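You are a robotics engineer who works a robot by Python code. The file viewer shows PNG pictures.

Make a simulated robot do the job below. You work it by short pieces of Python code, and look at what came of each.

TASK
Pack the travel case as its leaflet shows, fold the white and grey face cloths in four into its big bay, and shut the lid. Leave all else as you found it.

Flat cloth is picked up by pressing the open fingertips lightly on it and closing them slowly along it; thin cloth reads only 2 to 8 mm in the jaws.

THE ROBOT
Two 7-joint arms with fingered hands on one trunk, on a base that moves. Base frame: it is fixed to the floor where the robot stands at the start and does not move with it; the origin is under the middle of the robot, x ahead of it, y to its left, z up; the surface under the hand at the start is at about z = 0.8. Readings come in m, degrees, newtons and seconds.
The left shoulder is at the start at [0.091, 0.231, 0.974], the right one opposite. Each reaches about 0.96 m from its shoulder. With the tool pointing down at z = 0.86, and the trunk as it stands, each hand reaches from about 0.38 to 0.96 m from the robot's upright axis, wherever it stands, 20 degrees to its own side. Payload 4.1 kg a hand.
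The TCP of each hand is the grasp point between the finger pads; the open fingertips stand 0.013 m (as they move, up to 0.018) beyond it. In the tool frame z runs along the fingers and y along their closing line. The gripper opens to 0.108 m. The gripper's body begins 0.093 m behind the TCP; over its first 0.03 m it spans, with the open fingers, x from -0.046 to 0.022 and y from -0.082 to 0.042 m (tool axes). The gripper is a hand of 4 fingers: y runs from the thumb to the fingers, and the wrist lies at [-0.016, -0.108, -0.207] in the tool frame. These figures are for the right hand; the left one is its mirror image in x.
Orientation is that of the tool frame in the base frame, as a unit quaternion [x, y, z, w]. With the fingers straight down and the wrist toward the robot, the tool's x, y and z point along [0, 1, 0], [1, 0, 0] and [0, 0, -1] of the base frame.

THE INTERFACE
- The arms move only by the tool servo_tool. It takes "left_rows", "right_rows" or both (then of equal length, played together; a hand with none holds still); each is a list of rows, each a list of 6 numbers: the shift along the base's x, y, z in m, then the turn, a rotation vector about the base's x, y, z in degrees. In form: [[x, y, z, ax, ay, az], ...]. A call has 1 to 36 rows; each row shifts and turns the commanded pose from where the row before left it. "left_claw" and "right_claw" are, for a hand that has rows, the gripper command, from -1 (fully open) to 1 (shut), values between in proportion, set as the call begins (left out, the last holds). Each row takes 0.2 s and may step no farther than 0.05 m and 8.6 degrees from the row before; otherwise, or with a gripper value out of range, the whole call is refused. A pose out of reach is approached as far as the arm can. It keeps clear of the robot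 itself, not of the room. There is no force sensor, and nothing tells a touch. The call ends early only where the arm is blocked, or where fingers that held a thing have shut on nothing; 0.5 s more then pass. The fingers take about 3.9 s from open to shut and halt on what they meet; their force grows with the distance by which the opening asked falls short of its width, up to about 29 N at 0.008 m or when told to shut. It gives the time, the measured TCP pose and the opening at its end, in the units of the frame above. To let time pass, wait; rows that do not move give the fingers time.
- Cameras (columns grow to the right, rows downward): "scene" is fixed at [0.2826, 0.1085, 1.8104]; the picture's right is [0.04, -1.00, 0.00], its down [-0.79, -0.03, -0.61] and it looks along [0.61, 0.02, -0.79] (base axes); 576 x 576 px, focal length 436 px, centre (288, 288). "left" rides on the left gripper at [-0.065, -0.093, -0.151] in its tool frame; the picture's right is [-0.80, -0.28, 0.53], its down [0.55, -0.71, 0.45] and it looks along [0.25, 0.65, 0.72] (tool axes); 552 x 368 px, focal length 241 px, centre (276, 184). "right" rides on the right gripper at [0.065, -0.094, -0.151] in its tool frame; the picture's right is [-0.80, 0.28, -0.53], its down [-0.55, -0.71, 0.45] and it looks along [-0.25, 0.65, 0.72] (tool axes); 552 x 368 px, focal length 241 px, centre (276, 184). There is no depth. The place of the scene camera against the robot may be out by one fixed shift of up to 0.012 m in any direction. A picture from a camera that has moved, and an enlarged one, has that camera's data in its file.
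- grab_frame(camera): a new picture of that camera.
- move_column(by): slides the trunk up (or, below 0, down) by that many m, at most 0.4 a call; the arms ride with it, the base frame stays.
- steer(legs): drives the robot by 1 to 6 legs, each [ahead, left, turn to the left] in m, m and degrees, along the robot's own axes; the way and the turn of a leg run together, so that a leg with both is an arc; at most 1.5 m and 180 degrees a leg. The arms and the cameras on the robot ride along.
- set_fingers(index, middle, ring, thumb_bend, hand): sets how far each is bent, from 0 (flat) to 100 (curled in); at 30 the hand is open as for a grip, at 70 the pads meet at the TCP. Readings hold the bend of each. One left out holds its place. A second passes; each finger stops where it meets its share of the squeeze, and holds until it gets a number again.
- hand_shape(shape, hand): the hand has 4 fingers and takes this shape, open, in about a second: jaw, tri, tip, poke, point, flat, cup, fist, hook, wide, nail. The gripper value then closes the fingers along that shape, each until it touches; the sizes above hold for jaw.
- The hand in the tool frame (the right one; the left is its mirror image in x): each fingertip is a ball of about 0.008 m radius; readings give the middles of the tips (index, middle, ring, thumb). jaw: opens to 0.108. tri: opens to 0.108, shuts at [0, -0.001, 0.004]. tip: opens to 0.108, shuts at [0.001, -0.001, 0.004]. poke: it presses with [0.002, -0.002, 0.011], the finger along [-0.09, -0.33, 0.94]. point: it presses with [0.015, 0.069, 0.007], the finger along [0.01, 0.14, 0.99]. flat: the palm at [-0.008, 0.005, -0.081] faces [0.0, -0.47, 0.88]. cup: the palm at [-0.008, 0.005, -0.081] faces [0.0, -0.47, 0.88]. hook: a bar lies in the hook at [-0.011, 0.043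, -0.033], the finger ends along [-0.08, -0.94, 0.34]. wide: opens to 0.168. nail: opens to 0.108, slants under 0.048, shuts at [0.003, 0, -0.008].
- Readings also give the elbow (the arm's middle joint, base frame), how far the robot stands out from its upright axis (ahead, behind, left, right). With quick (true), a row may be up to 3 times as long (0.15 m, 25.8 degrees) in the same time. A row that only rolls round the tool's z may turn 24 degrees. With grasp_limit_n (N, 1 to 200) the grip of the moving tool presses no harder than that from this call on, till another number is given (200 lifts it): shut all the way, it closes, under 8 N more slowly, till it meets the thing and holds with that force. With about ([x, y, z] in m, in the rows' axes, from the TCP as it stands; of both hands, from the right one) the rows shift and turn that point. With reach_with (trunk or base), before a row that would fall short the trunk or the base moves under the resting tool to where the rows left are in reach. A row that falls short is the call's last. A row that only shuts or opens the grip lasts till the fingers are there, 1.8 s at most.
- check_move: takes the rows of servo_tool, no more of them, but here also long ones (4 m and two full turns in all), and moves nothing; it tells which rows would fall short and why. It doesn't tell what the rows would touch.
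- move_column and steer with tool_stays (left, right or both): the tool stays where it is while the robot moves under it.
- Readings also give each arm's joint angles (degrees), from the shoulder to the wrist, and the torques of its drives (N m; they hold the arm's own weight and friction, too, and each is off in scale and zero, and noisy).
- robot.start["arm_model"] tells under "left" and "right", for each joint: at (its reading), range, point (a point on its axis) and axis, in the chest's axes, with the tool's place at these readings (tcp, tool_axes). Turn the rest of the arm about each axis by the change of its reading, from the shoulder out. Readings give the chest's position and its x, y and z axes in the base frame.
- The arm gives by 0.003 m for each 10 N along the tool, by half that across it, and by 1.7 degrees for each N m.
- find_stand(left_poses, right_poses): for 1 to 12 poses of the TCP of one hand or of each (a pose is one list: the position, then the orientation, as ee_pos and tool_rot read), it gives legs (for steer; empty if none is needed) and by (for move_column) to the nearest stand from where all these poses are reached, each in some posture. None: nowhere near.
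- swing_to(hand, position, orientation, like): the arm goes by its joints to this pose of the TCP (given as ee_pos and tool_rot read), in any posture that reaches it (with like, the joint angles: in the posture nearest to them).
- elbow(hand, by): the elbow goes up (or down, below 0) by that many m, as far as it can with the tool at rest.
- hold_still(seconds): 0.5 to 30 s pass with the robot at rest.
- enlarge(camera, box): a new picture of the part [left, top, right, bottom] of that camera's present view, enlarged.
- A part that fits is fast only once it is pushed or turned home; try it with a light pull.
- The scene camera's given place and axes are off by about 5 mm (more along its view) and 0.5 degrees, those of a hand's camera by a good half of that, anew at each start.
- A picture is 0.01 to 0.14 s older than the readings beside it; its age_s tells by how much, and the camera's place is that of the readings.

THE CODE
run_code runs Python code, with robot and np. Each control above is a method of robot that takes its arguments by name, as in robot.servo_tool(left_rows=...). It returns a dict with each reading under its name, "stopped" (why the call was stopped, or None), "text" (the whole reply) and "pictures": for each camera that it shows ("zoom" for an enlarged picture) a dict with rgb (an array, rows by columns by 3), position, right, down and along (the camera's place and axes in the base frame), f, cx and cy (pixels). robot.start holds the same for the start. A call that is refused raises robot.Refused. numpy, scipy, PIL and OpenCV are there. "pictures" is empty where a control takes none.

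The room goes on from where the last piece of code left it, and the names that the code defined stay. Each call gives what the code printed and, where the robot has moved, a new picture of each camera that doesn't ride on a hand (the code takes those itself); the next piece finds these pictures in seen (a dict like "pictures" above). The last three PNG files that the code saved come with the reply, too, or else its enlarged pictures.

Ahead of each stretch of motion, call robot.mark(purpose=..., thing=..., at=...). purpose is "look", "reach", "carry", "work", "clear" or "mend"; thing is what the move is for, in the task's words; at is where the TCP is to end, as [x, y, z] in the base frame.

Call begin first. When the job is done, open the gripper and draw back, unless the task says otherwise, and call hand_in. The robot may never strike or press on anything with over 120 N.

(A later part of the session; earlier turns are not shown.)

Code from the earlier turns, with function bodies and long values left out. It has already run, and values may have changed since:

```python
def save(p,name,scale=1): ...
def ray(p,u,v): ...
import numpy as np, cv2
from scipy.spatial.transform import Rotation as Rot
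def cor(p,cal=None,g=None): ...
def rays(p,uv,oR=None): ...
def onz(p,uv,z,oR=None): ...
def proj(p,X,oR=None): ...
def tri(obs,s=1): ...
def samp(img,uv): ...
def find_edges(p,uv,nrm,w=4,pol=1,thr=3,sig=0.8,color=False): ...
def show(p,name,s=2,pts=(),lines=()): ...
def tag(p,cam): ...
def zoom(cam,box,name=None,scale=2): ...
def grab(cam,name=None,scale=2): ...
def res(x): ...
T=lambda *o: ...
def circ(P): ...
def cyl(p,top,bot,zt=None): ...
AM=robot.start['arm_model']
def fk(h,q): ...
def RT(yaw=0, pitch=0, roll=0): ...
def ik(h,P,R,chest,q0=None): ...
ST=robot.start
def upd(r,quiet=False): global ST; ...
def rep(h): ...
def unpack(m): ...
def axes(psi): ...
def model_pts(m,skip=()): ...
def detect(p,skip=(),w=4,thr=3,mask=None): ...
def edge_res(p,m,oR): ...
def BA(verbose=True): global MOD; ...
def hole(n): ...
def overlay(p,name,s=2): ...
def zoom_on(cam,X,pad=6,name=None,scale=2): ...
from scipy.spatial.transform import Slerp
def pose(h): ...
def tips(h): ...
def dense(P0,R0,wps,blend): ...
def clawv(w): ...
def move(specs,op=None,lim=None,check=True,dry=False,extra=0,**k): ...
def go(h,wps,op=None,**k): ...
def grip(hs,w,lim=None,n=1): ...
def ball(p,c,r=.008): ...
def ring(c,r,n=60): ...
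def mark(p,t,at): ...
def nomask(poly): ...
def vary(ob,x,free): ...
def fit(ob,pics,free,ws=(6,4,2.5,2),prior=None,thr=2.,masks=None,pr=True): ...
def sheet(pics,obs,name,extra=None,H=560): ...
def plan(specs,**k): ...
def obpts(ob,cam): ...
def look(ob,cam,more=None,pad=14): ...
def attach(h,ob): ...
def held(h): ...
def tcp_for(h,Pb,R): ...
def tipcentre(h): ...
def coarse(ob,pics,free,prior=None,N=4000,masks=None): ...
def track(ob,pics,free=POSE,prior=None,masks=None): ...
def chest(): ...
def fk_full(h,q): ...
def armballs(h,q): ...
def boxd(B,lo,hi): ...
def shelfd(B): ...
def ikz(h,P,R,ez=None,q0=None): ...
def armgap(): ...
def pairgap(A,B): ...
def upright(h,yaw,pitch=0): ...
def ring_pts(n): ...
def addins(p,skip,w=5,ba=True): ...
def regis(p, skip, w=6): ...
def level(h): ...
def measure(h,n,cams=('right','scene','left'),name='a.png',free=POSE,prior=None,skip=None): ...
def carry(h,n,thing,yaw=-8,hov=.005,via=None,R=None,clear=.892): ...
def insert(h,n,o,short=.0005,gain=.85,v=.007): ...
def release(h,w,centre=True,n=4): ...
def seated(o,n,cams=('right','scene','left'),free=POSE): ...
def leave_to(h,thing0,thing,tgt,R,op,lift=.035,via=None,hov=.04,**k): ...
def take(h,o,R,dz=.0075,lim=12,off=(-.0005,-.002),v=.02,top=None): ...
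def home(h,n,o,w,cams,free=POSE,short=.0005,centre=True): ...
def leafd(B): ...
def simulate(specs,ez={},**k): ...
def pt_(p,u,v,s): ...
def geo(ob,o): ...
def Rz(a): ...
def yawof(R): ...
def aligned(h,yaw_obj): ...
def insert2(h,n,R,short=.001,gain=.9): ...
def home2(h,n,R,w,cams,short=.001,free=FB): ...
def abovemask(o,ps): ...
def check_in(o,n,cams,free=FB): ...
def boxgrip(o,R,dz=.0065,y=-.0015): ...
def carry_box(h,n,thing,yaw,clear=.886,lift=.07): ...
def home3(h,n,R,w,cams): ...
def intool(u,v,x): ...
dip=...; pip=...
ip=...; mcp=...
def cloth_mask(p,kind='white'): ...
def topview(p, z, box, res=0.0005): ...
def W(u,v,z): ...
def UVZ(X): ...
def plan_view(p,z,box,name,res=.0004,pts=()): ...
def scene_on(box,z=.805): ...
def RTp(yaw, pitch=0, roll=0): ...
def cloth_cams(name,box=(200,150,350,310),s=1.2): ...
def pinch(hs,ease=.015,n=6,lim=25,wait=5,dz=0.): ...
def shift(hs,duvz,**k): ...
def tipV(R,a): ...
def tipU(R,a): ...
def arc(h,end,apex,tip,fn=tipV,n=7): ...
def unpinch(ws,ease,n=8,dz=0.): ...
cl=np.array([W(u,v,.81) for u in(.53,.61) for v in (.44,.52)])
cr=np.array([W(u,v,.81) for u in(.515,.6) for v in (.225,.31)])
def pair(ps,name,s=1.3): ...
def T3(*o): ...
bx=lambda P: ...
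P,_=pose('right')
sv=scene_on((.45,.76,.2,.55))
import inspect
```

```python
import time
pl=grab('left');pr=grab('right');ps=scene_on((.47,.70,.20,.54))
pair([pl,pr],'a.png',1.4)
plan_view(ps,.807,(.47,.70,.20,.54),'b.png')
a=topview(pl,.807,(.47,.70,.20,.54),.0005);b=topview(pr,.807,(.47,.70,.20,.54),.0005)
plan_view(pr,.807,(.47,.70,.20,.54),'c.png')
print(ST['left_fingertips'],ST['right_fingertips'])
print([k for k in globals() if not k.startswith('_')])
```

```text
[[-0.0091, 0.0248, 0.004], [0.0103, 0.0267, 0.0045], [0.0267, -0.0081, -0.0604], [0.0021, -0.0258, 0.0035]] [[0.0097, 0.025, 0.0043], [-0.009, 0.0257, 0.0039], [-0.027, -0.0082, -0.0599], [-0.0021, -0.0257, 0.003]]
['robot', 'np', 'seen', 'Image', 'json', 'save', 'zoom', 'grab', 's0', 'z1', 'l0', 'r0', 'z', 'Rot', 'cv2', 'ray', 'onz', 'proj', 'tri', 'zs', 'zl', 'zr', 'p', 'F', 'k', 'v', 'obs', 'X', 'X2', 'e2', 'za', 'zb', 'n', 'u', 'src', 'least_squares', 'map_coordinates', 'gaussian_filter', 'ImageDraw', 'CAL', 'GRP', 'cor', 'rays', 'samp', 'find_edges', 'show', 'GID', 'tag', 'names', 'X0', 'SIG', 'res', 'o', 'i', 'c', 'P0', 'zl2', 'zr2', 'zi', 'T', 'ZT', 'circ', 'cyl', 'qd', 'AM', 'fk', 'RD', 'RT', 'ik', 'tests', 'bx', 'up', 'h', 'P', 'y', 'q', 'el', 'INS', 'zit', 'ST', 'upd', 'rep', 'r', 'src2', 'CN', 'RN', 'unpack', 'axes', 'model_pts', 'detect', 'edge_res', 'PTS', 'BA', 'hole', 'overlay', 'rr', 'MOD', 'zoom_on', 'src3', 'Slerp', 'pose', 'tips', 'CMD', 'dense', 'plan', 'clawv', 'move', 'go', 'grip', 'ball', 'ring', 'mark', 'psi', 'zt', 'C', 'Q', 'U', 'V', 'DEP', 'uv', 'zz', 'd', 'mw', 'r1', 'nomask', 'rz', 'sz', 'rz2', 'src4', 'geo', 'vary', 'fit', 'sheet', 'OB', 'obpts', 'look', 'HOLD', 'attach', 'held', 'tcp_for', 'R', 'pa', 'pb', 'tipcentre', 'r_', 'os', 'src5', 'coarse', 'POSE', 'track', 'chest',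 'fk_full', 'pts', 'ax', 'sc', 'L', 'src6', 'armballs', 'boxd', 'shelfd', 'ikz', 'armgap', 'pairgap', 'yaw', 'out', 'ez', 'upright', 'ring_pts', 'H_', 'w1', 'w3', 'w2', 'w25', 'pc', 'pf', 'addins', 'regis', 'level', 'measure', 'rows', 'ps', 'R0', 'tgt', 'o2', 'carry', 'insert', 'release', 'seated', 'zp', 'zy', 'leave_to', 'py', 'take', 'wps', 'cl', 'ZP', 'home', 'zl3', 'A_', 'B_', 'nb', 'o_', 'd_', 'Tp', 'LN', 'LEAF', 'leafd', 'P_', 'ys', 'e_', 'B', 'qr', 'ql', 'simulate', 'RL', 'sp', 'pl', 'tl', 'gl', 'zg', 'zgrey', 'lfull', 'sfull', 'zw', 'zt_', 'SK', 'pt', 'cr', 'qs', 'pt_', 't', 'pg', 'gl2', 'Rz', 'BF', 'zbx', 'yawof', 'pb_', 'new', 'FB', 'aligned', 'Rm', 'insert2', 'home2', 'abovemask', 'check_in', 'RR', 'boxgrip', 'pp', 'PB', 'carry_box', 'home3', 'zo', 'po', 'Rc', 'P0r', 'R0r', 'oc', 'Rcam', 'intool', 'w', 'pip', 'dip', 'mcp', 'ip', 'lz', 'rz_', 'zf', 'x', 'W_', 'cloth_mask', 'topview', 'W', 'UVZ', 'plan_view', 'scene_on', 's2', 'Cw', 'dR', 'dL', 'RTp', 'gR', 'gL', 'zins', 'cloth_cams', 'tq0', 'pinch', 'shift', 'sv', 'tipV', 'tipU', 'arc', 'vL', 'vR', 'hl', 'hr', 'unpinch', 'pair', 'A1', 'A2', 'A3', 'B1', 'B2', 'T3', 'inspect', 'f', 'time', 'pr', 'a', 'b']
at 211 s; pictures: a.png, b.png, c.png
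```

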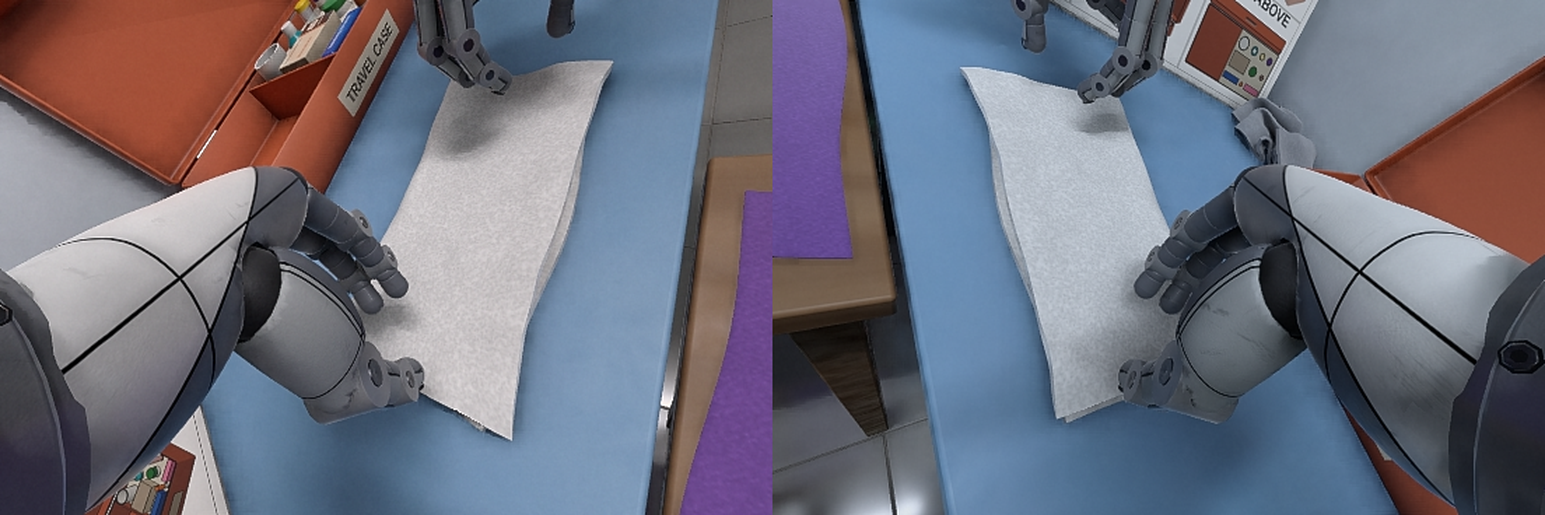

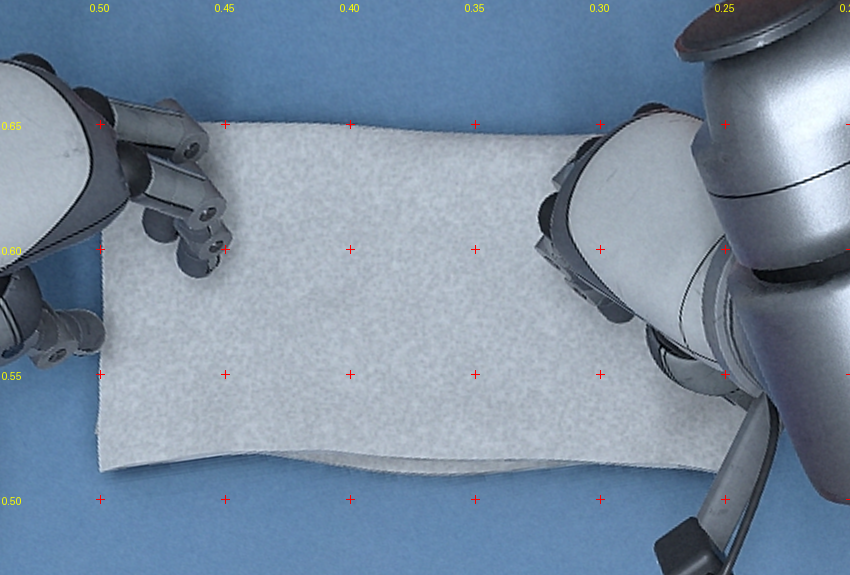

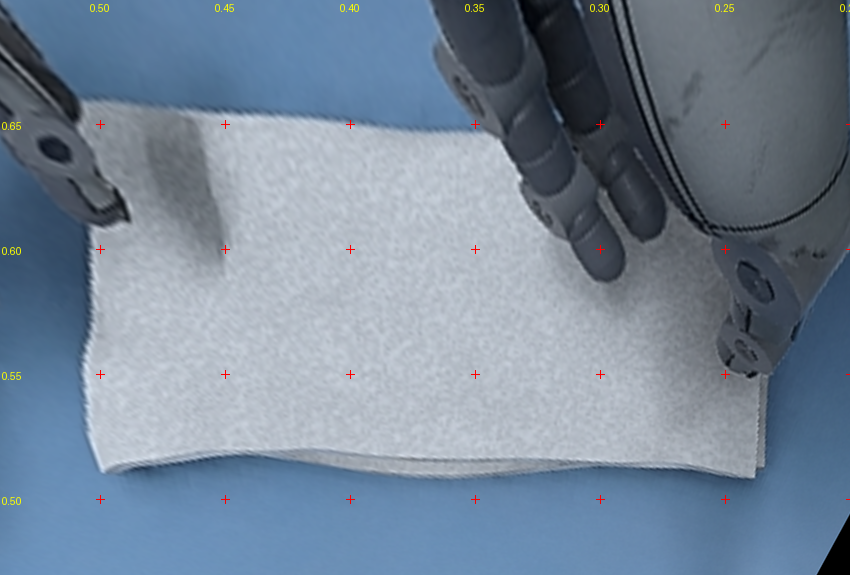

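```python
psi=np.degrees(np.arctan2(*W(1,0,0)[1::-1]));print(psi)
qL=np.array(ST['left_joint angles']);qR=np.array(ST['right_joint angles'])
def pairpose(c,th,z,s=.095,al=10,ro=9,pit=1.5):
    # c: uv of the pair's middle; th: heading in the case frame
    d=np.array([-np.sin(np.radians(th)),np.cos(np.radians(th))])*s/2
    return {'left':(W(*(np.array(c)+d),z),RTp(psi+th-al,pit,-ro)),'right':(W(*(np.array(c)-d),z),RTp(psi+th+al,pit,ro))}
def trace(h,poses,q,dz=0,dx=0,ez=None):
    out=[]
    for P,R in poses:
        q,e=ikz(h,P-[dx,0,dz],R,ez,q);out.append((q.round(0),round(e,1)))
    return out
for dz in(0,.1,.2):
    print('dz',dz)
    seq=[pairpose((.582,.368),90,.816),pairpose((.582,.368),90,.95),pairpose((.68,.33),60,1.0),pairpose((.78,.3),30,1.0),pairpose((.86,.285),0,1.0,pit=15),pairpose((.955,.285),0,.93,pit=20),pairpose((.85,.285),0,.84,pit=20)]
    for h,q0 in(('left',qL),('right',qR)):
        P0,R0=pose(h);sl=Slerp([0,1],Rot.from_matrix([R0,seq[0][h][1]]))
        pre=[(P0+(seq[0][h][0]-P0)*t,sl(t).as_matrix()) for t in np.linspace(0,1,8)[1:-1]]
        o=trace(h,pre+[s[h] for s in seq],q0,dz)
        for x in o[len(pre):]: print(' ',h,x)
```

```text
-5.916455915307464
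dz 0
  left (array([  13.,  -12.,   -3.,  132.,  -55., -115.,   48.]), np.float64(0.0))
  left (array([  45.,  -22.,   19.,  133.,  -76., -115.,   16.]), np.float64(0.0))
  left (array([  60.,  -20.,   30.,  122.,  -58., -115.,   -1.]), np.float64(0.0))
  left (array([  66.,  -14.,   38.,  105.,  -33., -112.,  -11.]), np.float64(0.0))
  left (array([  69.,   -8.,   44.,   92.,   -5., -102.,  -27.]), np.float64(0.0))
  left (array([ 67.,  -5.,  46.,  72.,  -0., -79., -29.]), np.float64(0.0))
  left (array([ 53., -16.,  47.,  96.,   2., -86., -37.]), np.float64(0.0))
  right (array([  95.,    9.,  -94.,   73.,  -90.,   28., -172.]), np.float64(59.7))
  right (array([  96.,   13.,  -75.,   75.,  -90.,   46., -172.]), np.float64(69.1))
  right (array([  92.,   18.,  -64.,   64.,  -90.,   59., -172.]), np.float64(21.2))
  right (array([  94.,   21.,  -67.,   57.,  -96.,   59., -154.]), np.float64(0.0))
  right (array([  97.,   22.,  -71.,   66., -128.,   65., -107.]), np.float64(0.0))
  right (array([  92.,   13.,  -73.,   44., -133.,   49., -114.]), np.float64(0.0))
  right (array([  85.,   17.,  -78.,   72., -150.,   62.,  -90.]), np.float64(0.0))
dz 0.1
  left (array([   1.,    9.,  -21.,  126.,  -34., -115.,   82.]), np.float64(0.0))
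  left (array([  20.,  -16.,    3.,  133.,  -60., -115.,   38.]), np.float64(0.0))
  left (array([  36.,  -13.,   12.,  126.,  -41., -115.,   18.]), np.float64(0.0))
  left (array([  45.,   -7.,   19.,  109.,  -15., -109.,    5.]), np.float64(0.0))
  left (array([ 49.,  -1.,  24.,  95.,  12., -93., -15.]), np.float64(0.0))
  left (array([ 52.,   2.,  25.,  70.,  16., -68., -20.]), np.float64(0.0))
  left (array([ 34.,  -6.,  25.,  91.,  17., -71., -25.]), np.float64(0.0))
  right (array([  92.,    3., -106.,   67.,  -90.,   16., -172.]), np.float64(54.2))
  right (array([  96.,   11.,  -89.,   74.,  -90.,   32., -172.]), np.float64(62.0))
  right (array([  88.,   17.,  -74.,   65.,  -90.,   48., -172.]), np.float64(20.4))
  right (array([  90.,   20.,  -77.,   59.,  -96.,   48., -152.]), np.float64(0.0))
  right (array([  92.,   19.,  -78.,   67., -134.,   60.,  -99.]), np.float64(0.0))
  right (array([  86.,    8.,  -78.,   38., -138.,   41., -108.]), np.float64(0.0))
  right (array([  79.,   12.,  -83.,   64., -157.,   56.,  -85.]), np.float64(0.0))
dz 0.2
  left (array([ -6.,   9., -22., 114., -34., -99.,  92.]), np.float64(0.0))
  left (array([   3.,    1.,  -14.,  128.,  -42., -115.,   69.]), np.float64(0.0))
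  left (array([  17.,    7.,  -10.,  126.,  -20., -111.,   51.]), np.float64(0.0))
  left (array([ 27.,  13.,  -6., 110.,   6., -96.,  33.]), np.float64(0.0))
  left (array([ 33.,  18.,  -3.,  93.,  29., -71.,   5.]), np.float64(0.0))
  left (array([ 42.,  15.,  -5.,  64.,  33., -47.,  -5.]), np.float64(0.0))
  left (array([ 23.,  14.,  -5.,  80.,  30., -46.,  -6.]), np.float64(0.0))
  right (array([  87.,   -5., -117.,   57.,  -90.,    6., -172.]), np.float64(60.2))
  right (array([  94.,    5., -102.,   69.,  -90.,   19., -172.]), np.float64(55.8))
  right (array([  84.,   14.,  -84.,   63.,  -90.,   37., -172.]), np.float64(21.6))
  right (array([  86.,   16.,  -87.,   55.,  -94.,   37., -152.]), np.float64(0.0))
  right (array([  87.,   14.,  -85.,   62., -140.,   53.,  -92.]), np.float64(0.0))
  right (array([  79.,   -2.,  -79.,   19., -142.,   29., -110.]), np.float64(0.0))
  right (array([  73.,    3.,  -89.,   49., -164.,   47.,  -79.]), np.float64(0.0))
at 211 s; pictures: none, as the robot has not moved
```

```python
print(pip,dip,mcp,ip)
def pairpose(c,th,z,s=.095,al=(10,10),ro=(9,9),pit=1.5):
    d=np.array([-np.sin(np.radians(th)),np.cos(np.radians(th))])*s/2
    return {'left':(W(*(np.array(c)+d),z),RTp(psi+th-al[0],pit,-ro[0])),'right':(W(*(np.array(c)-d),z),RTp(psi+th+al[1],pit,ro[1]))}
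def trace2(seq,dz=0,ez={}):
    res={}
    for h in('left','right'):
        q=np.array(ST[h+'_joint angles']);P0,R0=pose(h);L=[];z0=ST[h+'_elbow'][2]
        for s in seq:
            sl=Slerp([0,1],Rot.from_matrix([R0,s[h][1]]))
            for t in np.linspace(0,1,7)[1:]:
                q,e=ikz(h,P0+(s[h][0]-P0)*t-[0,0,dz],sl(t).as_matrix(),ez.get(h),q)
            P0,R0=s[h];B=armballs(h,q).copy();B[:,2]+=dz;L.append((q,e,B))
        res[h]=L
    for i in range(len(seq)):
        a,b=res['left'][i],res['right'][i]
        print(i,'L',a[0].round(0),round(a[1],1),'R',b[0].round(0),round(b[1],1),'gap',round(pairgap(a[2],b[2]),3),'leaf',round(leafd(a[2]),3),'shelf',round(shelfd(b[2]),3))
    return res
al=(8,14)
seq=[pairpose((.582,.368),-90,.816,al=al),pairpose((.582,.368),-90,.95,al=al),pairpose((.68,.33),-60,1.0,al=al),pairpose((.78,.3),-30,1.0,al=al),pairpose((.86,.285),0,1.0,pit=15),pairpose((.955,.285),0,.93,pit=20),pairpose((.85,.285),0,.84,pit=20)]
for dz in(0,-.06):
    print(dz);res=trace2(seq,dz)
print(res['left'][0][2].round(3));print(res['right'][0][2].round(3))
```

```text
(569, 349) (528, 401) (565, 509) (520, 505)
0
0 L [ 64.  72. -68.  99. 128. -73. -69.] 0.0 R [107. -23. -90.  40. -89. 103. -16.] 23.3 gap 0.007 leaf 0.144 shelf 0.371
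1 L [ 74.  77. -63. 100. 136. -83. -62.] 0.0 R [127. -23. -98.  31. -68. 110. -26.] 8.4 gap -0.005 leaf 0.192 shelf 0.413
2 L [ 81.  74. -66.  93. 130. -71. -37.] 0.0 R [126.  -2. -96.  55. -82.  96. -49.] 0.0 gap 0.016 leaf 0.196 shelf 0.319
3 L [ 86.  70. -74.  92. 113. -54.  -4.] 0.0 R [119.  14. -98.  64. -94.  73. -78.] 0.0 gap 0.016 leaf 0.213 shelf 0.21
4 L [ 80.  71. -78. 104.  62. -39.  56.] 0.0 R [ 113.   21. -100.   64. -107.   49.  -97.] 0.0 gap 0.015 leaf 0.229 shelf 0.148
5 L [ 75.  57. -78.  82.  55. -28.  54.] 0.0 R [ 102.   12. -101.   41. -110.   38. -106.] 0.0 gap 0.015 leaf 0.197 shelf 0.118
6 L [ 54.  64. -68. 101.  28. -31.  70.] 0.0 R [ 104.   13. -107.   69. -133.   49.  -70.] 0.0 gap 0.015 leaf 0.174 shelf 0.158
-0.06
0 L [ 68.  74. -65. 101. 131. -77. -66.] 0.0 R [116. -23. -94.  36. -78. 106. -20.] 15.7 gap -0.001 leaf 0.144 shelf 0.395
1 L [ 79.  78. -61.  98. 139. -88. -58.] 0.0 R [ 134.  -23. -103.   25.  -59.  114.  -33.] 5.1 gap -0.006 leaf 0.192 shelf 0.436
2 L [ 86.  74. -64.  90. 131. -77. -34.] 0.0 R [ 134.   -1. -103.   52.  -71.   94.  -55.] 0.0 gap 0.016 leaf 0.196 shelf 0.342
3 L [ 90.  70. -72.  89. 115. -60.  -3.] 0.0 R [ 126.   15. -103.   61.  -83.   71.  -84.] 0.0 gap 0.016 leaf 0.213 shelf 0.226
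4 L [ 88.  72. -78. 103.  71. -42.  52.] 0.0 R [ 119.   22. -104.   62.  -96.   47. -104.] 0.0 gap 0.015 leaf 0.228 shelf 0.158
5 L [ 81.  59. -80.  84.  63. -31.  50.] 0.0 R [ 108.   14. -106.   41.  -99.   38. -111.] 0.0 gap 0.015 leaf 0.197 shelf 0.122
6 L [ 62.  68. -72. 105.  35. -33.  70.] 0.0 R [ 113.   14. -113.   70. -123.   45.  -70.] 0.0 gap 0.015 leaf 0.168 shelf 0.171
[[0.537 0.506 1.069 0.038]
 [0.561 0.486 1.067 0.038]
 [0.586 0.465 1.064 0.038]
 [0.61  0.444 1.062 0.038]
 [0.635 0.424 1.06  0.038]
 [0.659 0.403 1.058 0.038]
 [0.684 0.382 1.056 0.038]
 [0.708 0.362 1.054 0.038]
 [0.537 0.47  1.089 0.013]
 [0.556 0.454 1.087 0.013]
 [0.575 0.438 1.086 0.013]
 [0.594 0.422 1.084 0.013]
 [0.613 0.406 1.082 0.013]
 [0.632 0.39  1.081 0.013]
 [0.651 0.374 1.079 0.013]
 [0.67  0.358 1.077 0.013]
 [0.689 0.342 1.076 0.013]
 [0.708 0.326 1.074 0.013]
 [0.436 0.552 1.074 0.05 ]
 [0.47  0.537 1.072 0.05 ]
 [0.503 0.521 1.07  0.05 ]
 [0.537 0.506 1.069 0.05 ]
 [0.274 0.336 1.06  0.052]
 [0.315 0.39  1.064 0.052]
 [0.355 0.444 1.067 0.052]
 [0.396 0.498 1.07  0.052]
 [0.436 0.552 1.074 0.052]
 [0.733 0.394 1.021 0.045]
 [0.747 0.411 1.004 0.045]
 [0.701 0.353 1.063 0.036]
 [0.723 0.368 0.972 0.04 ]
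 [0.648 0.406 0.973 0.018]
 [0.678 0.384 0.967 0.015]
 [0.705 0.336 0.937 0.04 ]
 [0.691 0.297 0.908 0.04 ]
 [0.693 0.342 0.883 0.025]
 [0.67  0.27  0.87  0.025]]
[[ 0.51   0.163  1.099  0.038]
 [ 0.517  0.194  1.091  0.038]
 [ 0.524  0.224  1.084  0.038]
 [ 0.531  0.255  1.077  0.038]
 [ 0.538  0.285  1.069  0.038]
 [ 0.545  0.316  1.062  0.038]
 [ 0.552  0.346  1.055  0.038]
 [ 0.559  0.377  1.047  0.038]
 [ 0.548  0.18   1.106  0.013]
 [ 0.553  0.203  1.1    0.013]
 [ 0.558  0.227  1.094  0.013]
 [ 0.564  0.251  1.089  0.013]
 [ 0.569  0.275  1.083  0.013]
 [ 0.574  0.298  1.077  0.013]
 [ 0.58   0.322  1.072  0.013]
 [ 0.585  0.346  1.066  0.013]
 [ 0.59   0.369  1.06   0.013]
 [ 0.596  0.393  1.054  0.013]
 [ 0.46   0.066  1.106  0.05 ]
 [ 0.477  0.098  1.103  0.05 ]
 [ 0.494  0.131  1.101  0.05 ]
 [ 0.51   0.163  1.099  0.05 ]
 [ 0.293 -0.146  1.088  0.052]
 [ 0.335 -0.093  1.092  0.052]
 [ 0.376 -0.04   1.097  0.052]
 [ 0.418  0.013  1.101  0.052]
 [ 0.46   0.066  1.106  0.052]
 [ 0.51   0.384  1.029  0.045]
 [ 0.484  0.388  1.02   0.045]
 [ 0.572  0.374  1.053  0.036]
 [ 0.514  0.356  0.981  0.04 ]
 [ 0.591  0.388  0.984  0.018]
 [ 0.56   0.369  0.976  0.015]
 [ 0.529  0.325  0.942  0.04 ]
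 [ 0.541  0.288  0.911  0.04 ]
 [ 0.541  0.335  0.889  0.025]
 [ 0.559  0.263  0.871  0.025]]
at 211 s; pictures: none, as the robot has not moved
```

```python
def opp(u,v,z,rl=0,rr=4,s=.09,yl=-92,yr=78,pit=1.5,dv=0):
    return {'left':(W(u+s/2,v-dv,z),RTp(yl,pit,rl)),'right':(W(u-s/2,v+dv,z),RTp(yr,pit,-rr))}
m1={'left':(W(.615,.445,.856),RTp(-78,1.5,0)),'right':(W(.54,.29,.856),RTp(65,1.5,-3))}
seq=[m1,opp(.583,.368,.845),opp(.583,.368,.816),opp(.583,.368,.99),opp(.872,.285,.99,12,16),opp(.872,.212,.905,12,16),opp(.872,.31,.835,12,16)]
res=trace2(seq)
def tospec(seq): return {h:[s[h] for s in seq] for h in('left','right')}
def chk(seq):
    a={}
    for h in('left','right'):
        P,R=pose(h);rows=[]
        for s in seq:
            rows.append([float(x) for x in np.r_[s[h][0]-P,np.degrees(Rot.from_matrix(s[h][1]@R.T).as_rotvec())]]);P,R=s[h]
        a[h+'_rows']=rows
    print(robot.check_move(**a)['text'])
chk(seq)
```

```text
0 L [ 60.  91. -67. 111. 127. -53. -59.] 0.0 R [  92.   16.  -79.   97. -117.   54. -137.] 0.0 gap 0.079 leaf 0.119 shelf 0.19
1 L [ 63.  81. -67. 112. 124. -57. -60.] 0.0 R [  91.    6.  -79.   79. -106.   47. -162.] 0.0 gap 0.017 leaf 0.168 shelf 0.216
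2 L [ 61.  80. -69. 111. 122. -55. -61.] 0.0 R [  89.    5.  -81.   78. -108.   45. -162.] 0.0 gap 0.017 leaf 0.157 shelf 0.225
3 L [ 75.  86. -61. 110. 133. -70. -53.] 0.0 R [ 101.   10.  -69.   79.  -95.   57. -166.] 0.0 gap 0.017 leaf 0.219 shelf 0.199
4 L [ 88.  41. -62.  46. 118. -78. -73.] 0.0 R [ 112.   22. -102.   68.  -90.   26. -172.] 41.0 gap 0.058 leaf 0.211 shelf 0.142
5 L [ 83.  37. -65.  55. 114. -66. -67.] 0.0 R [ 110.   26. -114.   75.  -90.   15. -172.] 36.4 gap 0.05 leaf 0.249 shelf 0.11
6 L [ 77.  37. -62.  41. 116. -71. -84.] 0.0 R [ 104.   10. -113.   58.  -90.   15. -172.] 37.3 gap 0.054 leaf 0.134 shelf 0.152
right hand would fall short: row 5, 6, 7 (row 5: joint 7 at its end (1 is at the shoulder); short by 0.247 m and 10.0 degrees; another posture of the arm reaches the last pose; with reach_with the robot looks for a place from which the rows are in reach)
left fingertips at the last pose, as now bent (base frame): [[0.935, 0.189, 0.83], [0.953, 0.188, 0.834], [0.958, 0.223, 0.899], [0.947, 0.24, 0.832]]
right fingertips at the last pose, as now bent (base frame): [[0.852, 0.249, 0.83], [0.869, 0.247, 0.835], [0.862, 0.211, 0.9], [0.852, 0.197, 0.832]]
at 211 s; pictures: scene
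```

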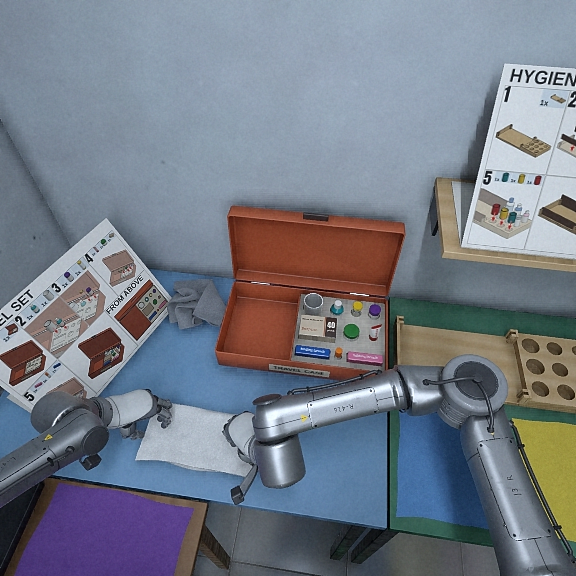

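```python
print(AM['right']['at'],AM['right']['range'])
for ez in(1.25,1.15,1.05,.97,.9):
    for i in(2,4,5,6):
        q,e=ikz('right',*seq[i]['right'],ez,qR);print(ez,i,q.round(0),round(e,1),fk_full('right',q)[0][3].round(3))
print('other branch')
for ez in(None,1.2,1.1):
    q0=np.array([80,50,-65,95,110,-55,-50.])
    for i in(1,2,3,4,5,6):
        q,e=ikz('right',*seq[i]['right'],ez,q0);q0=q;B=armballs('right',q);print(ez,i,q.round(0),round(e,1),fk_full('right',q)[0][3].round(3),round(shelfd(B),3))
```

```text
[105.07, 63.73, -46.53, 69.0, -101.45, 103.9, -153.3] [[-66.0, 170.0], [-23.0, 147.0], [-147.0, 147.0], [2.0, 144.0], [-164.0, 164.0], [-115.0, 115.0], [-172.0, 172.0]]
1.25 2 [ 120.   -0. -120.   79.  -60.    7. -170.] 0.0 [ 0.532 -0.045  1.246]
1.25 4 [ 112.   22. -102.   68.  -90.   26. -172.] 41.0 [ 0.574 -0.19   1.262]
1.25 5 [ 110.   26. -114.   75.  -90.   15. -172.] 36.4 [ 0.579 -0.222  1.253]
1.25 6 [ 104.   10. -113.   58.  -90.   15. -172.] 37.3 [ 0.585 -0.135  1.179]
1.15 2 [  99.    5.  -93.   78.  -98.   34. -158.] 0.0 [ 0.579 -0.106  1.149]
1.15 4 [ 112.   22. -102.   68.  -90.   26. -172.] 41.0 [ 0.574 -0.19   1.261]
1.15 5 [ 110.   26. -114.   75.  -90.   15. -172.] 36.3 [ 0.579 -0.222  1.253]
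1.15 6 [ 104.   10. -113.   58.  -90.   15. -172.] 37.3 [ 0.585 -0.135  1.179]
1.05 2 [  83.    4.  -74.   79. -114.   52. -165.] 0.0 [ 0.58  -0.131  1.049]
1.05 4 [ 111.   22. -101.   68.  -90.   27. -172.] 40.9 [ 0.575 -0.191  1.26 ]
1.05 5 [ 110.   26. -114.   75.  -91.   15. -172.] 36.2 [ 0.58  -0.223  1.252]
1.05 6 [ 103.   10. -113.   58.  -90.   15. -172.] 37.3 [ 0.585 -0.136  1.178]
0.97 2 [  73.    1.  -63.   79. -123.   62. -172.] 0.1 [ 0.563 -0.132  0.988]
0.97 4 [ 111.   22. -101.   68.  -91.   27. -172.] 40.8 [ 0.575 -0.191  1.26 ]
0.97 5 [ 110.   26. -113.   75.  -91.   15. -172.] 36.2 [ 0.58  -0.224  1.251]
0.97 6 [ 103.   10. -113.   58.  -91.   15. -172.] 37.2 [ 0.585 -0.136  1.178]
0.9 2 [  72.    1.  -62.   79. -123.   62. -172.] 0.3 [ 0.562 -0.132  0.987]
0.9 4 [ 111.   22. -101.   68.  -91.   27. -172.] 40.8 [ 0.575 -0.191  1.259]
0.9 5 [ 110.   26. -113.   75.  -91.   15. -172.] 36.1 [ 0.58  -0.224  1.25 ]
0.9 6 [ 103.   10. -112.   58.  -91.   15. -172.] 37.2 [ 0.585 -0.136  1.177]
other branch
None 1 [ 72.   1. -70. 100.  47. -68.  30.] 0.0 [ 0.56  -0.136  0.978] 0.3
None 2 [ 69.   1. -73.  98.  45. -66.  30.] 0.0 [ 0.554 -0.138  0.962] 0.315
None 3 [ 85.   2. -57. 101.  60. -77.  31.] 0.0 [ 0.58  -0.119  1.069] 0.236
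None 4 [ 86.  11. -54.  69.  69. -66. -12.] 0.0 [ 0.595 -0.173  1.097] 0.157
None 5 [ 74.  20. -56.  83.  64. -63. -11.] 0.0 [ 0.589 -0.252  1.03 ] 0.158
None 6 [ 76.   4. -61.  61.  62. -54. -15.] 0.0 [ 0.576 -0.146  1.015] 0.235
1.2 1 [ 107.    7. -104.  101.   52.  -30.   65.] 0.0 [ 0.574 -0.109  1.198] 0.213
1.2 2 [ 109.    5. -110.   98.   44.  -24.   75.] 0.0 [ 0.568 -0.093  1.199] 0.222
1.2 3 [103.  12. -76. 103.  72. -54.  42.] 0.0 [ 0.583 -0.143  1.199] 0.199
1.2 4 [102.  19. -82.  71.  93. -45.  -8.] 0.0 [ 0.591 -0.186  1.199] 0.141
1.2 5 [100.  28. -98.  85.  89. -29.   0.] 0.0 [ 0.593 -0.25   1.199] 0.132
1.2 6 [ 110.    2. -121.   57.  142.  -17.  -30.] 0.0 [ 0.561 -0.075  1.196] 0.209
1.1 1 [ 90.   7. -87. 101.  54. -48.  47.] 0.0 [ 0.588 -0.138  1.099] 0.214
1.1 2 [ 91.   6. -93.  99.  51. -44.  51.] 0.0 [ 0.587 -0.133  1.099] 0.216
1.1 3 [ 89.   5. -62. 102.  63. -72.  34.] 0.0 [ 0.586 -0.129  1.099] 0.217
1.1 4 [ 87.  12. -54.  69.  70. -65. -12.] 0.0 [ 0.595 -0.174  1.099] 0.156
1.1 5 [ 84.  26. -73.  84.  74. -49.  -5.] 0.0 [ 0.598 -0.268  1.099] 0.152
1.1 6 [ 90.   9. -87.  63.  82. -36.  -6.] 0.0 [ 0.592 -0.153  1.099] 0.186
at 211 s; pictures: none, as the robot has not moved
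```

```python
P1=W(.555,.235,.895);R1=RTp(45,1.5,0);q1,e=ikz('right',P1,R1,None,qR);print(q1.round(0),e)
P2=W(.54,.27,.895);R2=RTp(72,1.5,-3);q2,e=ikz('right',P2,R2,1.12,np.array([90,7,-87,101,54,-48,47.]));print(q2.round(0),e)
BL=armballs('left',qL)
for t in np.linspace(0,1,11):
    q=q1+(q2-q1)*t;B=armballs('right',q);o=fk('right',q)
    print(round(t,1),B[-1,:3].round(3),'gap',round(pairgap(BL,B),3),'low',round((B[:,2]-B[:,3]).min(),3),'shelf',round(shelfd(B),3))
```

```text
[  93.   23.  -75.  107. -121.   68. -115.] 3.851885021487898e-05
[ 89.  22. -83. 120.  52. -57.  55.] 4.461100330810375e-05
0.0 [0.6   0.193 0.951] gap 0.157 low 0.926 shelf 0.179
0.1 [0.525 0.21  0.952] gap 0.168 low 0.927 shelf 0.179
0.2 [0.462 0.222 0.976] gap 0.185 low 0.951 shelf 0.18
0.3 [0.419 0.235 1.015] gap 0.171 low 0.99 shelf 0.18
0.4 [0.402 0.249 1.059] gap 0.148 low 1.034 shelf 0.181
0.5 [0.411 0.266 1.096] gap 0.137 low 1.052 shelf 0.182
0.6 [0.441 0.282 1.116] gap 0.122 low 1.043 shelf 0.183
0.7 [0.484 0.293 1.11 ] gap 0.095 low 1.036 shelf 0.184
0.8 [0.529 0.294 1.077] gap 0.084 low 1.028 shelf 0.184
0.9 [0.562 0.277 1.02 ] gap 0.105 low 0.989 shelf 0.185
1.0 [0.576 0.239 0.951] gap 0.119 low 0.926 shelf 0.187
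at 211 s; pictures: none, as the robot has not moved
```

```python
mark('reach','white face cloth',W(.538,.368,.816))
go('right',[(P1,R1)],op=.075)
r=robot.swing_to(hand='right',position=[float(x) for x in P2],orientation=[float(x) for x in Rot.from_matrix(R2).as_quat()],like=[float(x) for x in q2]);upd(r);print(r['stopped']);rep('right')
seq=[opp(.583,.368,.85),opp(.583,.368,.816),opp(.583,.368,.99),opp(.872,.285,.99,12,16),opp(.872,.212,.905,12,16),opp(.872,.31,.835,12,16)]
res=trace2(seq);chk(seq)
print(ST['right_fingertips'])
```

```text
right t 212.1 [0.5762 0.1774 0.8954] rv [ 0.9 -1.9 45.3] w 0.0721 tri bend [43.0, 43.0, 95.0, 44.0] q [91.9, 22.6, -74.3, 108.2, -122.4, 68.5, -114.3] el [0.6, -0.233, 1.149]
   err mm [-0.1  0.9  0.4]
None
right t 215.9 [0.5652 0.2131 0.8946] rv [-1.6 -2.9 71.9] w 0.0768 tri bend [42.0, 42.0, 95.0, 42.0] q [87.5, 21.2, -81.9, 120.4, 51.6, -58.9, 54.3] el [0.6, -0.235, 1.112]
0 L [ 63.  81. -67. 112. 124. -57. -60.] 0.0 R [ 88.   7. -85. 101.  53. -51.  45.] 0.0 gap 0.017 leaf 0.169 shelf 0.219
1 L [ 61.  80. -69. 111. 122. -55. -62.] 0.0 R [ 85.   6. -88.  99.  50. -50.  45.] 0.0 gap 0.017 leaf 0.157 shelf 0.233
2 L [ 74.  86. -61. 111. 133. -70. -53.] 0.0 R [100.  11. -74. 103.  70. -57.  41.] 0.0 gap 0.017 leaf 0.219 shelf 0.196
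3 L [ 88.  41. -62.  46. 117. -78. -73.] 0.0 R [ 96.  17. -73.  71.  85. -51.  -8.] 0.0 gap 0.017 leaf 0.211 shelf 0.138
4 L [ 82.  37. -65.  55. 114. -66. -68.] 0.0 R [ 86.  27. -77.  84.  76. -46.  -3.] 0.0 gap 0.017 leaf 0.249 shelf 0.145
5 L [ 77.  36. -62.  41. 116. -71. -84.] 0.0 R [ 85.   9. -80.  63.  76. -41.  -8.] 0.0 gap 0.017 leaf 0.134 shelf 0.196
every row is in reach
left fingertips at the last pose, as now bent (base frame): [[0.935, 0.189, 0.83], [0.953, 0.188, 0.834], [0.958, 0.223, 0.899], [0.947, 0.24, 0.832]]
right fingertips at the last pose, as now bent (base frame): [[0.855, 0.269, 0.829], [0.873, 0.265, 0.835], [0.861, 0.212, 0.9], [0.851, 0.178, 0.833]]
[[0.0103, 0.046, 0.0049], [-0.009, 0.0451, 0.0041], [-0.027, -0.0082, -0.0599], [-0.005, -0.0448, 0.0032]]
at 216 s; pictures: scene
```

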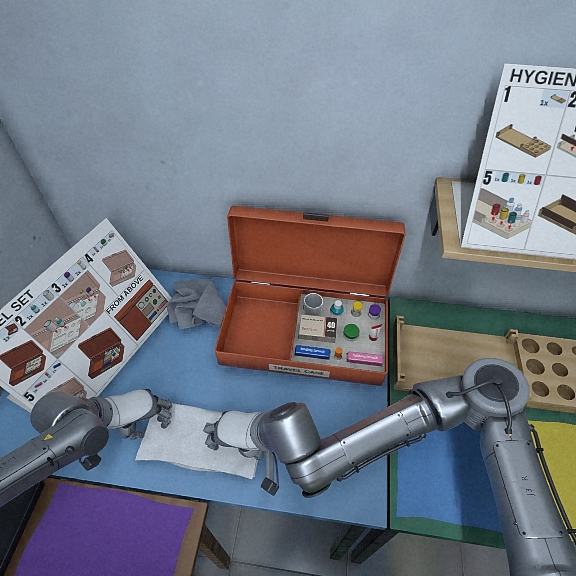

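```python
def opp(u,v,z,rl=-2,rr=2,s=.091,yl=-96,yr=84,pit=1.0,dv=0):
    return {'left':(W(u+s/2,v-dv,z),RTp(yl,pit,rl)),'right':(W(u-s/2,v+dv,z),RTp(yr,pit,-rr))}
m1={'left':(W(.622,.44,.856),RTp(-84,1,-1)),'right':(W(.535,.305,.872),RTp(82,1,-3))}
sp=tospec([m1,opp(.583,.368,.836)])
simulate(sp)
move(sp,op={'left':.075},v=.03)
for h in('left','right'): print(UVZ(pose(h)[0]),ST[h+'_fingertips'])
pl=grab('left');pr=grab('right');ps=scene_on((.47,.70,.20,.54))
pair([pl,pr],'a.png',1.4);plan_view(ps,.807,(.47,.70,.20,.54),'b.png')
```

```text
left n 9 ikerr 0.0 shelf 0.517 leaf 0.12 lowest 0.957 q [ 63.  79. -68. 108. 125. -61. -63.]
right n 9 ikerr 0.0 shelf 0.19 leaf 0.257 lowest 0.958 q [ 88.   7. -86.  98.  60. -46.  35.]
arms gap 0.018
left t 218.0 [0.6625 0.3006 0.8354] rv [ -2.7   1.1 -96.1] w 0.0748 tri bend [42.0, 42.0, 95.0, 43.0] q [63.9, 79.5, -67.6, 109.5, 125.7, -61.6, -63.0] el [0.405, 0.569, 1.131]
   err mm [-0.6 -0.7 -0.6]
right t 218.0 [0.5726 0.3103 0.8357] rv [-1.1 -2.5 84. ] w 0.0768 tri bend [42.0, 42.0, 95.0, 42.0] q [88.2, 7.3, -84.8, 99.5, 59.8, -47.3, 35.6] el [0.588, -0.145, 1.082]
   err mm [ 0.  -0.3 -0.3]
[0.628  0.3673 0.8354] [[-0.0098, 0.0458, 0.0042], [0.0096, 0.0455, 0.0033], [0.0267, -0.0081, -0.0604], [0.0054, -0.0451, 0.0025]]
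[0.5376 0.3677 0.8357] [[0.0103, 0.046, 0.0049], [-0.009, 0.0451, 0.0041], [-0.027, -0.0082, -0.0599], [-0.005, -0.0448, 0.0032]]
at 218 s; pictures: scene, a.png, b.png
```

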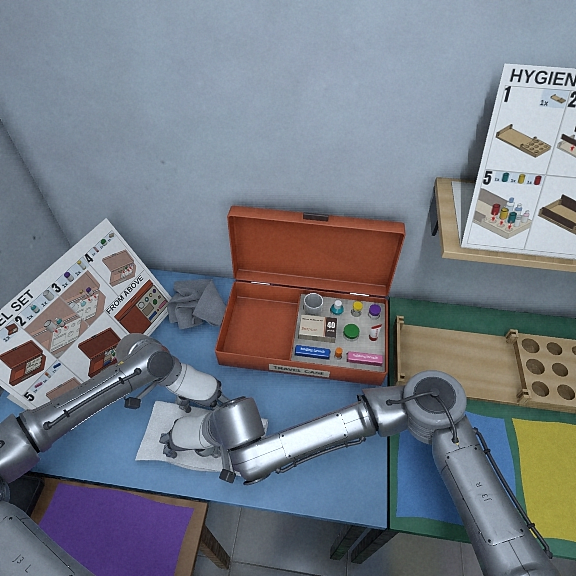

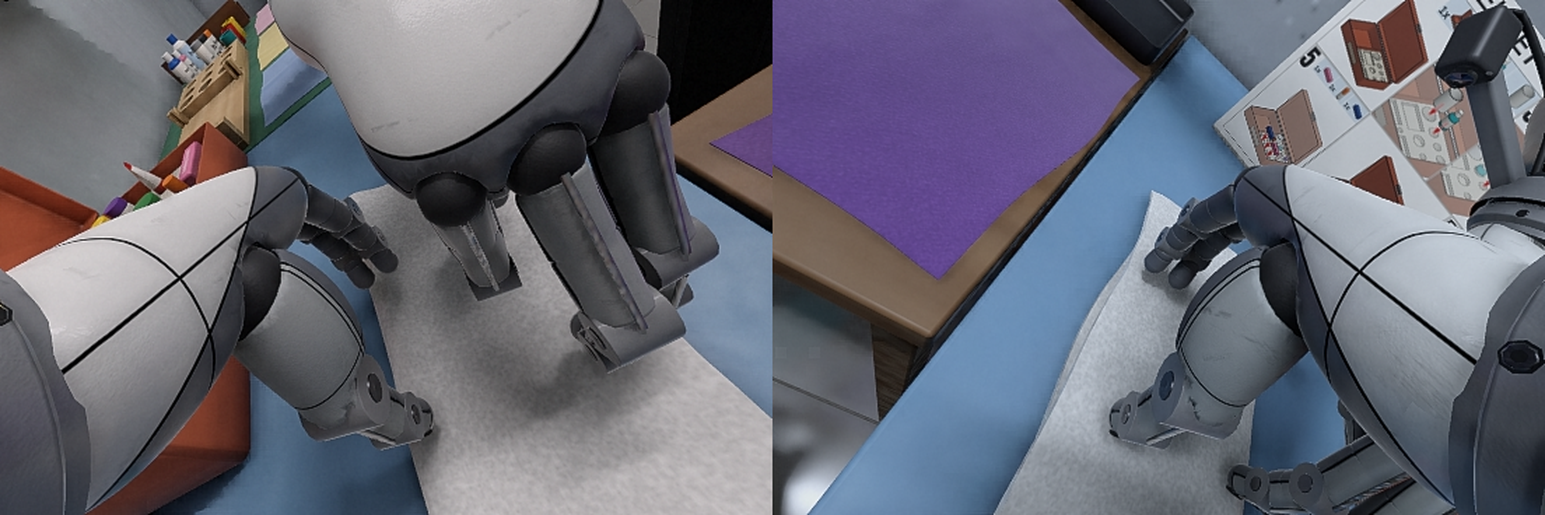

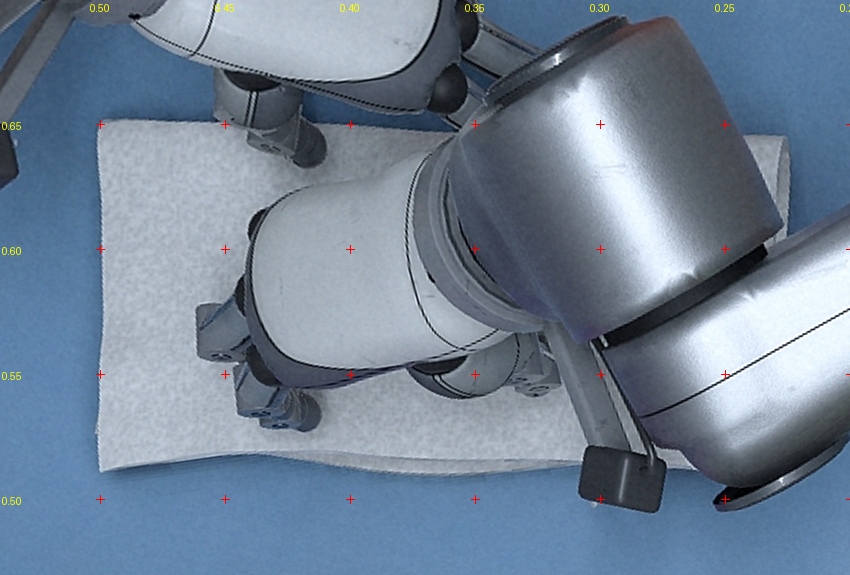

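```python
move({'left':[(W(.626,.3675,.8155),RTp(-96,1,-2))],'right':[(W(.537,.371,.8162),RTp(84,1,-2))]},v=.012)
for h in('left','right'): print(UVZ(pose(h)[0]),ST[h+'_fingertips'])
mark('work','white face cloth: second fold',W(.583,.368,.816))
pinch(['left','right'],ease=.006,n=12,lim=15,wait=6)
pl=grab('left');pr=grab('right');ps=scene_on((.47,.70,.20,.54))
pair([pl,pr],'a.png',1.4);plan_view(ps,.807,(.47,.70,.20,.54),'b.png');cloth_cams('c.png')
```

```text
left t 219.2 [0.6612 0.3008 0.8178] rv [ -2.    0.9 -96. ] w 0.0745 tri bend [42.0, 42.0, 95.0, 42.0] q [62.3, 78.9, -68.1, 109.7, 123.8, -59.8, -63.5] el [0.406, 0.569, 1.123]
   err mm [ 0.7 -0.2  2.3]
right t 219.2 [0.572  0.3139 0.818 ] rv [-0.7 -2.3 84.1] w 0.0768 tri bend [42.0, 43.0, 95.0, 42.0] q [86.6, 6.0, -85.9, 97.8, 58.7, -46.3, 35.1] el [0.586, -0.141, 1.068]
   err mm [-0.4  0.2  1.8]
[0.6267 0.3674 0.8178] [[-0.0098, 0.0458, 0.0042], [0.0096, 0.0455, 0.0033], [0.0267, -0.0081, -0.0604], [0.0054, -0.0451, 0.0025]]
[0.5366 0.3712 0.818 ] [[0.0088, 0.0449, 0.005], [-0.009, 0.0451, 0.0041], [-0.027, -0.0082, -0.0599], [-0.0051, -0.0456, 0.0035]]
left t 226.5 [0.66   0.2959 0.8187] rv [ -1.9   1.2 -95.9] w 0.0031 tri bend [70.0, 69.0, 100.0, 65.0] q [62.5, 78.6, -68.1, 110.3, 123.3, -59.6, -62.3] el [0.407, 0.568, 1.123]
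   uvz [0.626  0.3624 0.8187] [[-0.0116, 0.0051, 0.0051], [0.0087, 0.0093, 0.0054], [0.027, -0.005, -0.0713], [0.0007, -0.0177, 0.0045]]
right t 226.5 [0.5739 0.3194 0.8194] rv [-0.8 -2.2 84. ] w 0.0 tri bend [70.0, 71.0, 100.0, 64.0] q [87.0, 5.2, -85.6, 96.4, 59.6, -46.2, 34.5] el [0.584, -0.135, 1.07]
   uvz [0.5379 0.3769 0.8194] [[0.0097, 0.0009, 0.0044], [-0.007, 0.0021, 0.0055], [-0.0275, -0.0037, -0.0705], [-0.0016, -0.0212, 0.0038]]
at 226 s; pictures: scene, a.png, b.png, c.png
```

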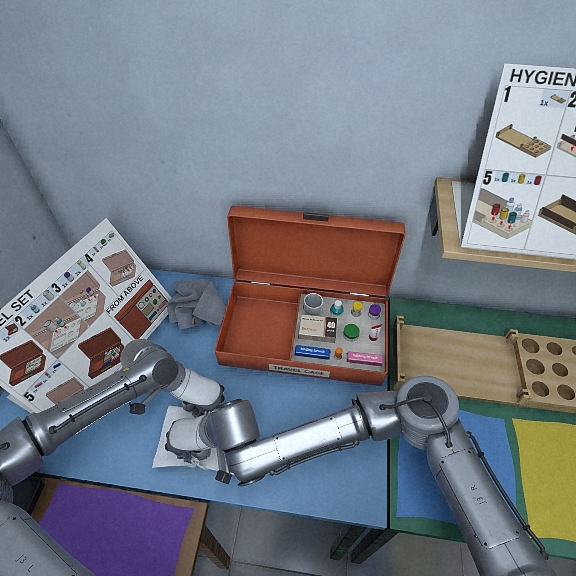

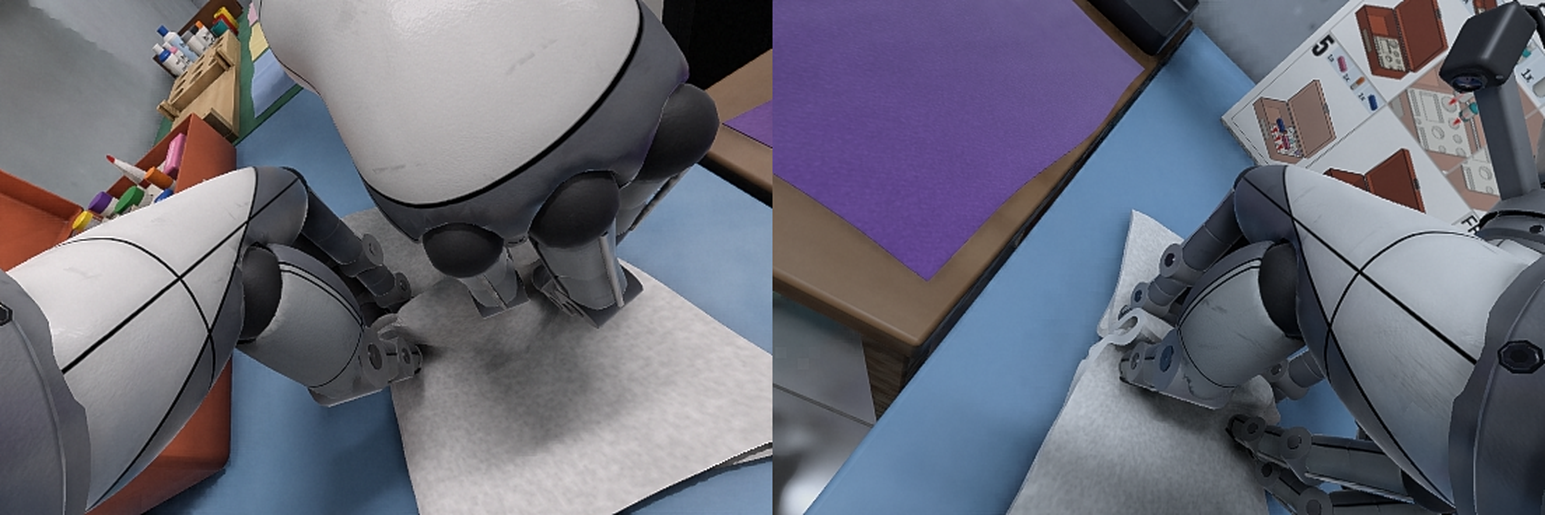

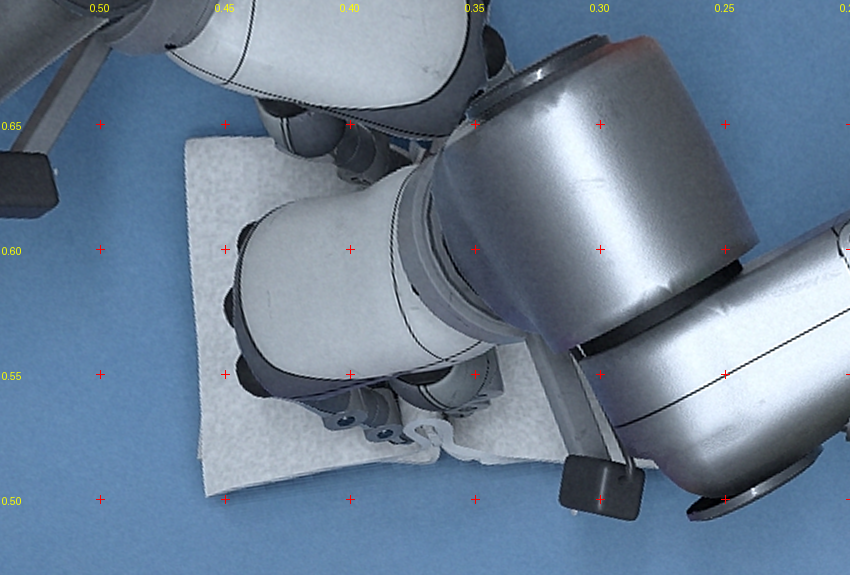

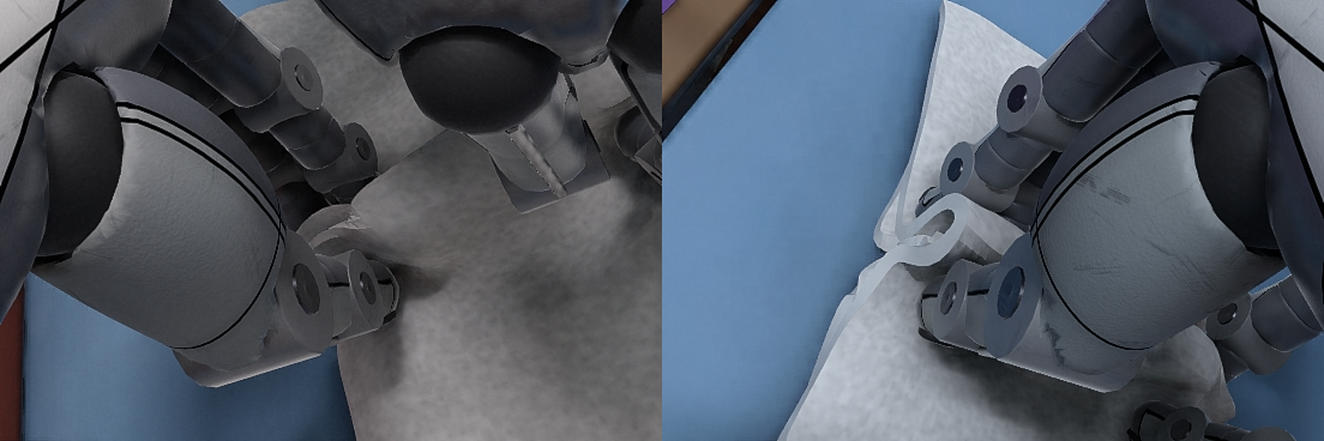

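```python
shift(['left','right'],(0,0,.045),v=.012)
for h in('left','right'): print(UVZ(pose(h)[0]),ST[h+'_fingertips'])
pl=grab('left');pr=grab('right');ps=scene_on((.47,.70,.22,.50))
pair([pl,pr],'a.png',1.4);save(ps,'b.png',1.5);cloth_cams('c.png',(170,150,350,330))
```

```text
left t 228.2 [0.6594 0.2954 0.8606] rv [ -2.    1.1 -95.9] w 0.0027 tri bend [70.0, 69.0, 100.0, 65.0] q [65.9, 80.9, -66.6, 111.6, 126.1, -62.4, -60.3] el [0.401, 0.57, 1.143]
   err mm [-0.6 -0.5 -3.1]
right t 228.2 [0.5739 0.3198 0.8617] rv [-0.7 -2.1 84. ] w 0.0 tri bend [70.0, 71.0, 100.0, 64.0] q [91.3, 7.0, -83.1, 98.5, 64.0, -47.5, 34.7] el [0.588, -0.136, 1.103]
   err mm [ 0.   0.4 -2.7]
[0.6254 0.3618 0.8606] [[-0.0116, 0.0051, 0.0051], [0.0087, 0.0093, 0.0054], [0.027, -0.005, -0.0713], [0.0007, -0.0177, 0.0045]]
[0.5379 0.3773 0.8617] [[0.0097, 0.0009, 0.0044], [-0.007, 0.0021, 0.0055], [-0.0275, -0.0037, -0.0705], [-0.0016, -0.0212, 0.0038]]
at 228 s; pictures: scene, a.png, b.png, c.png
```

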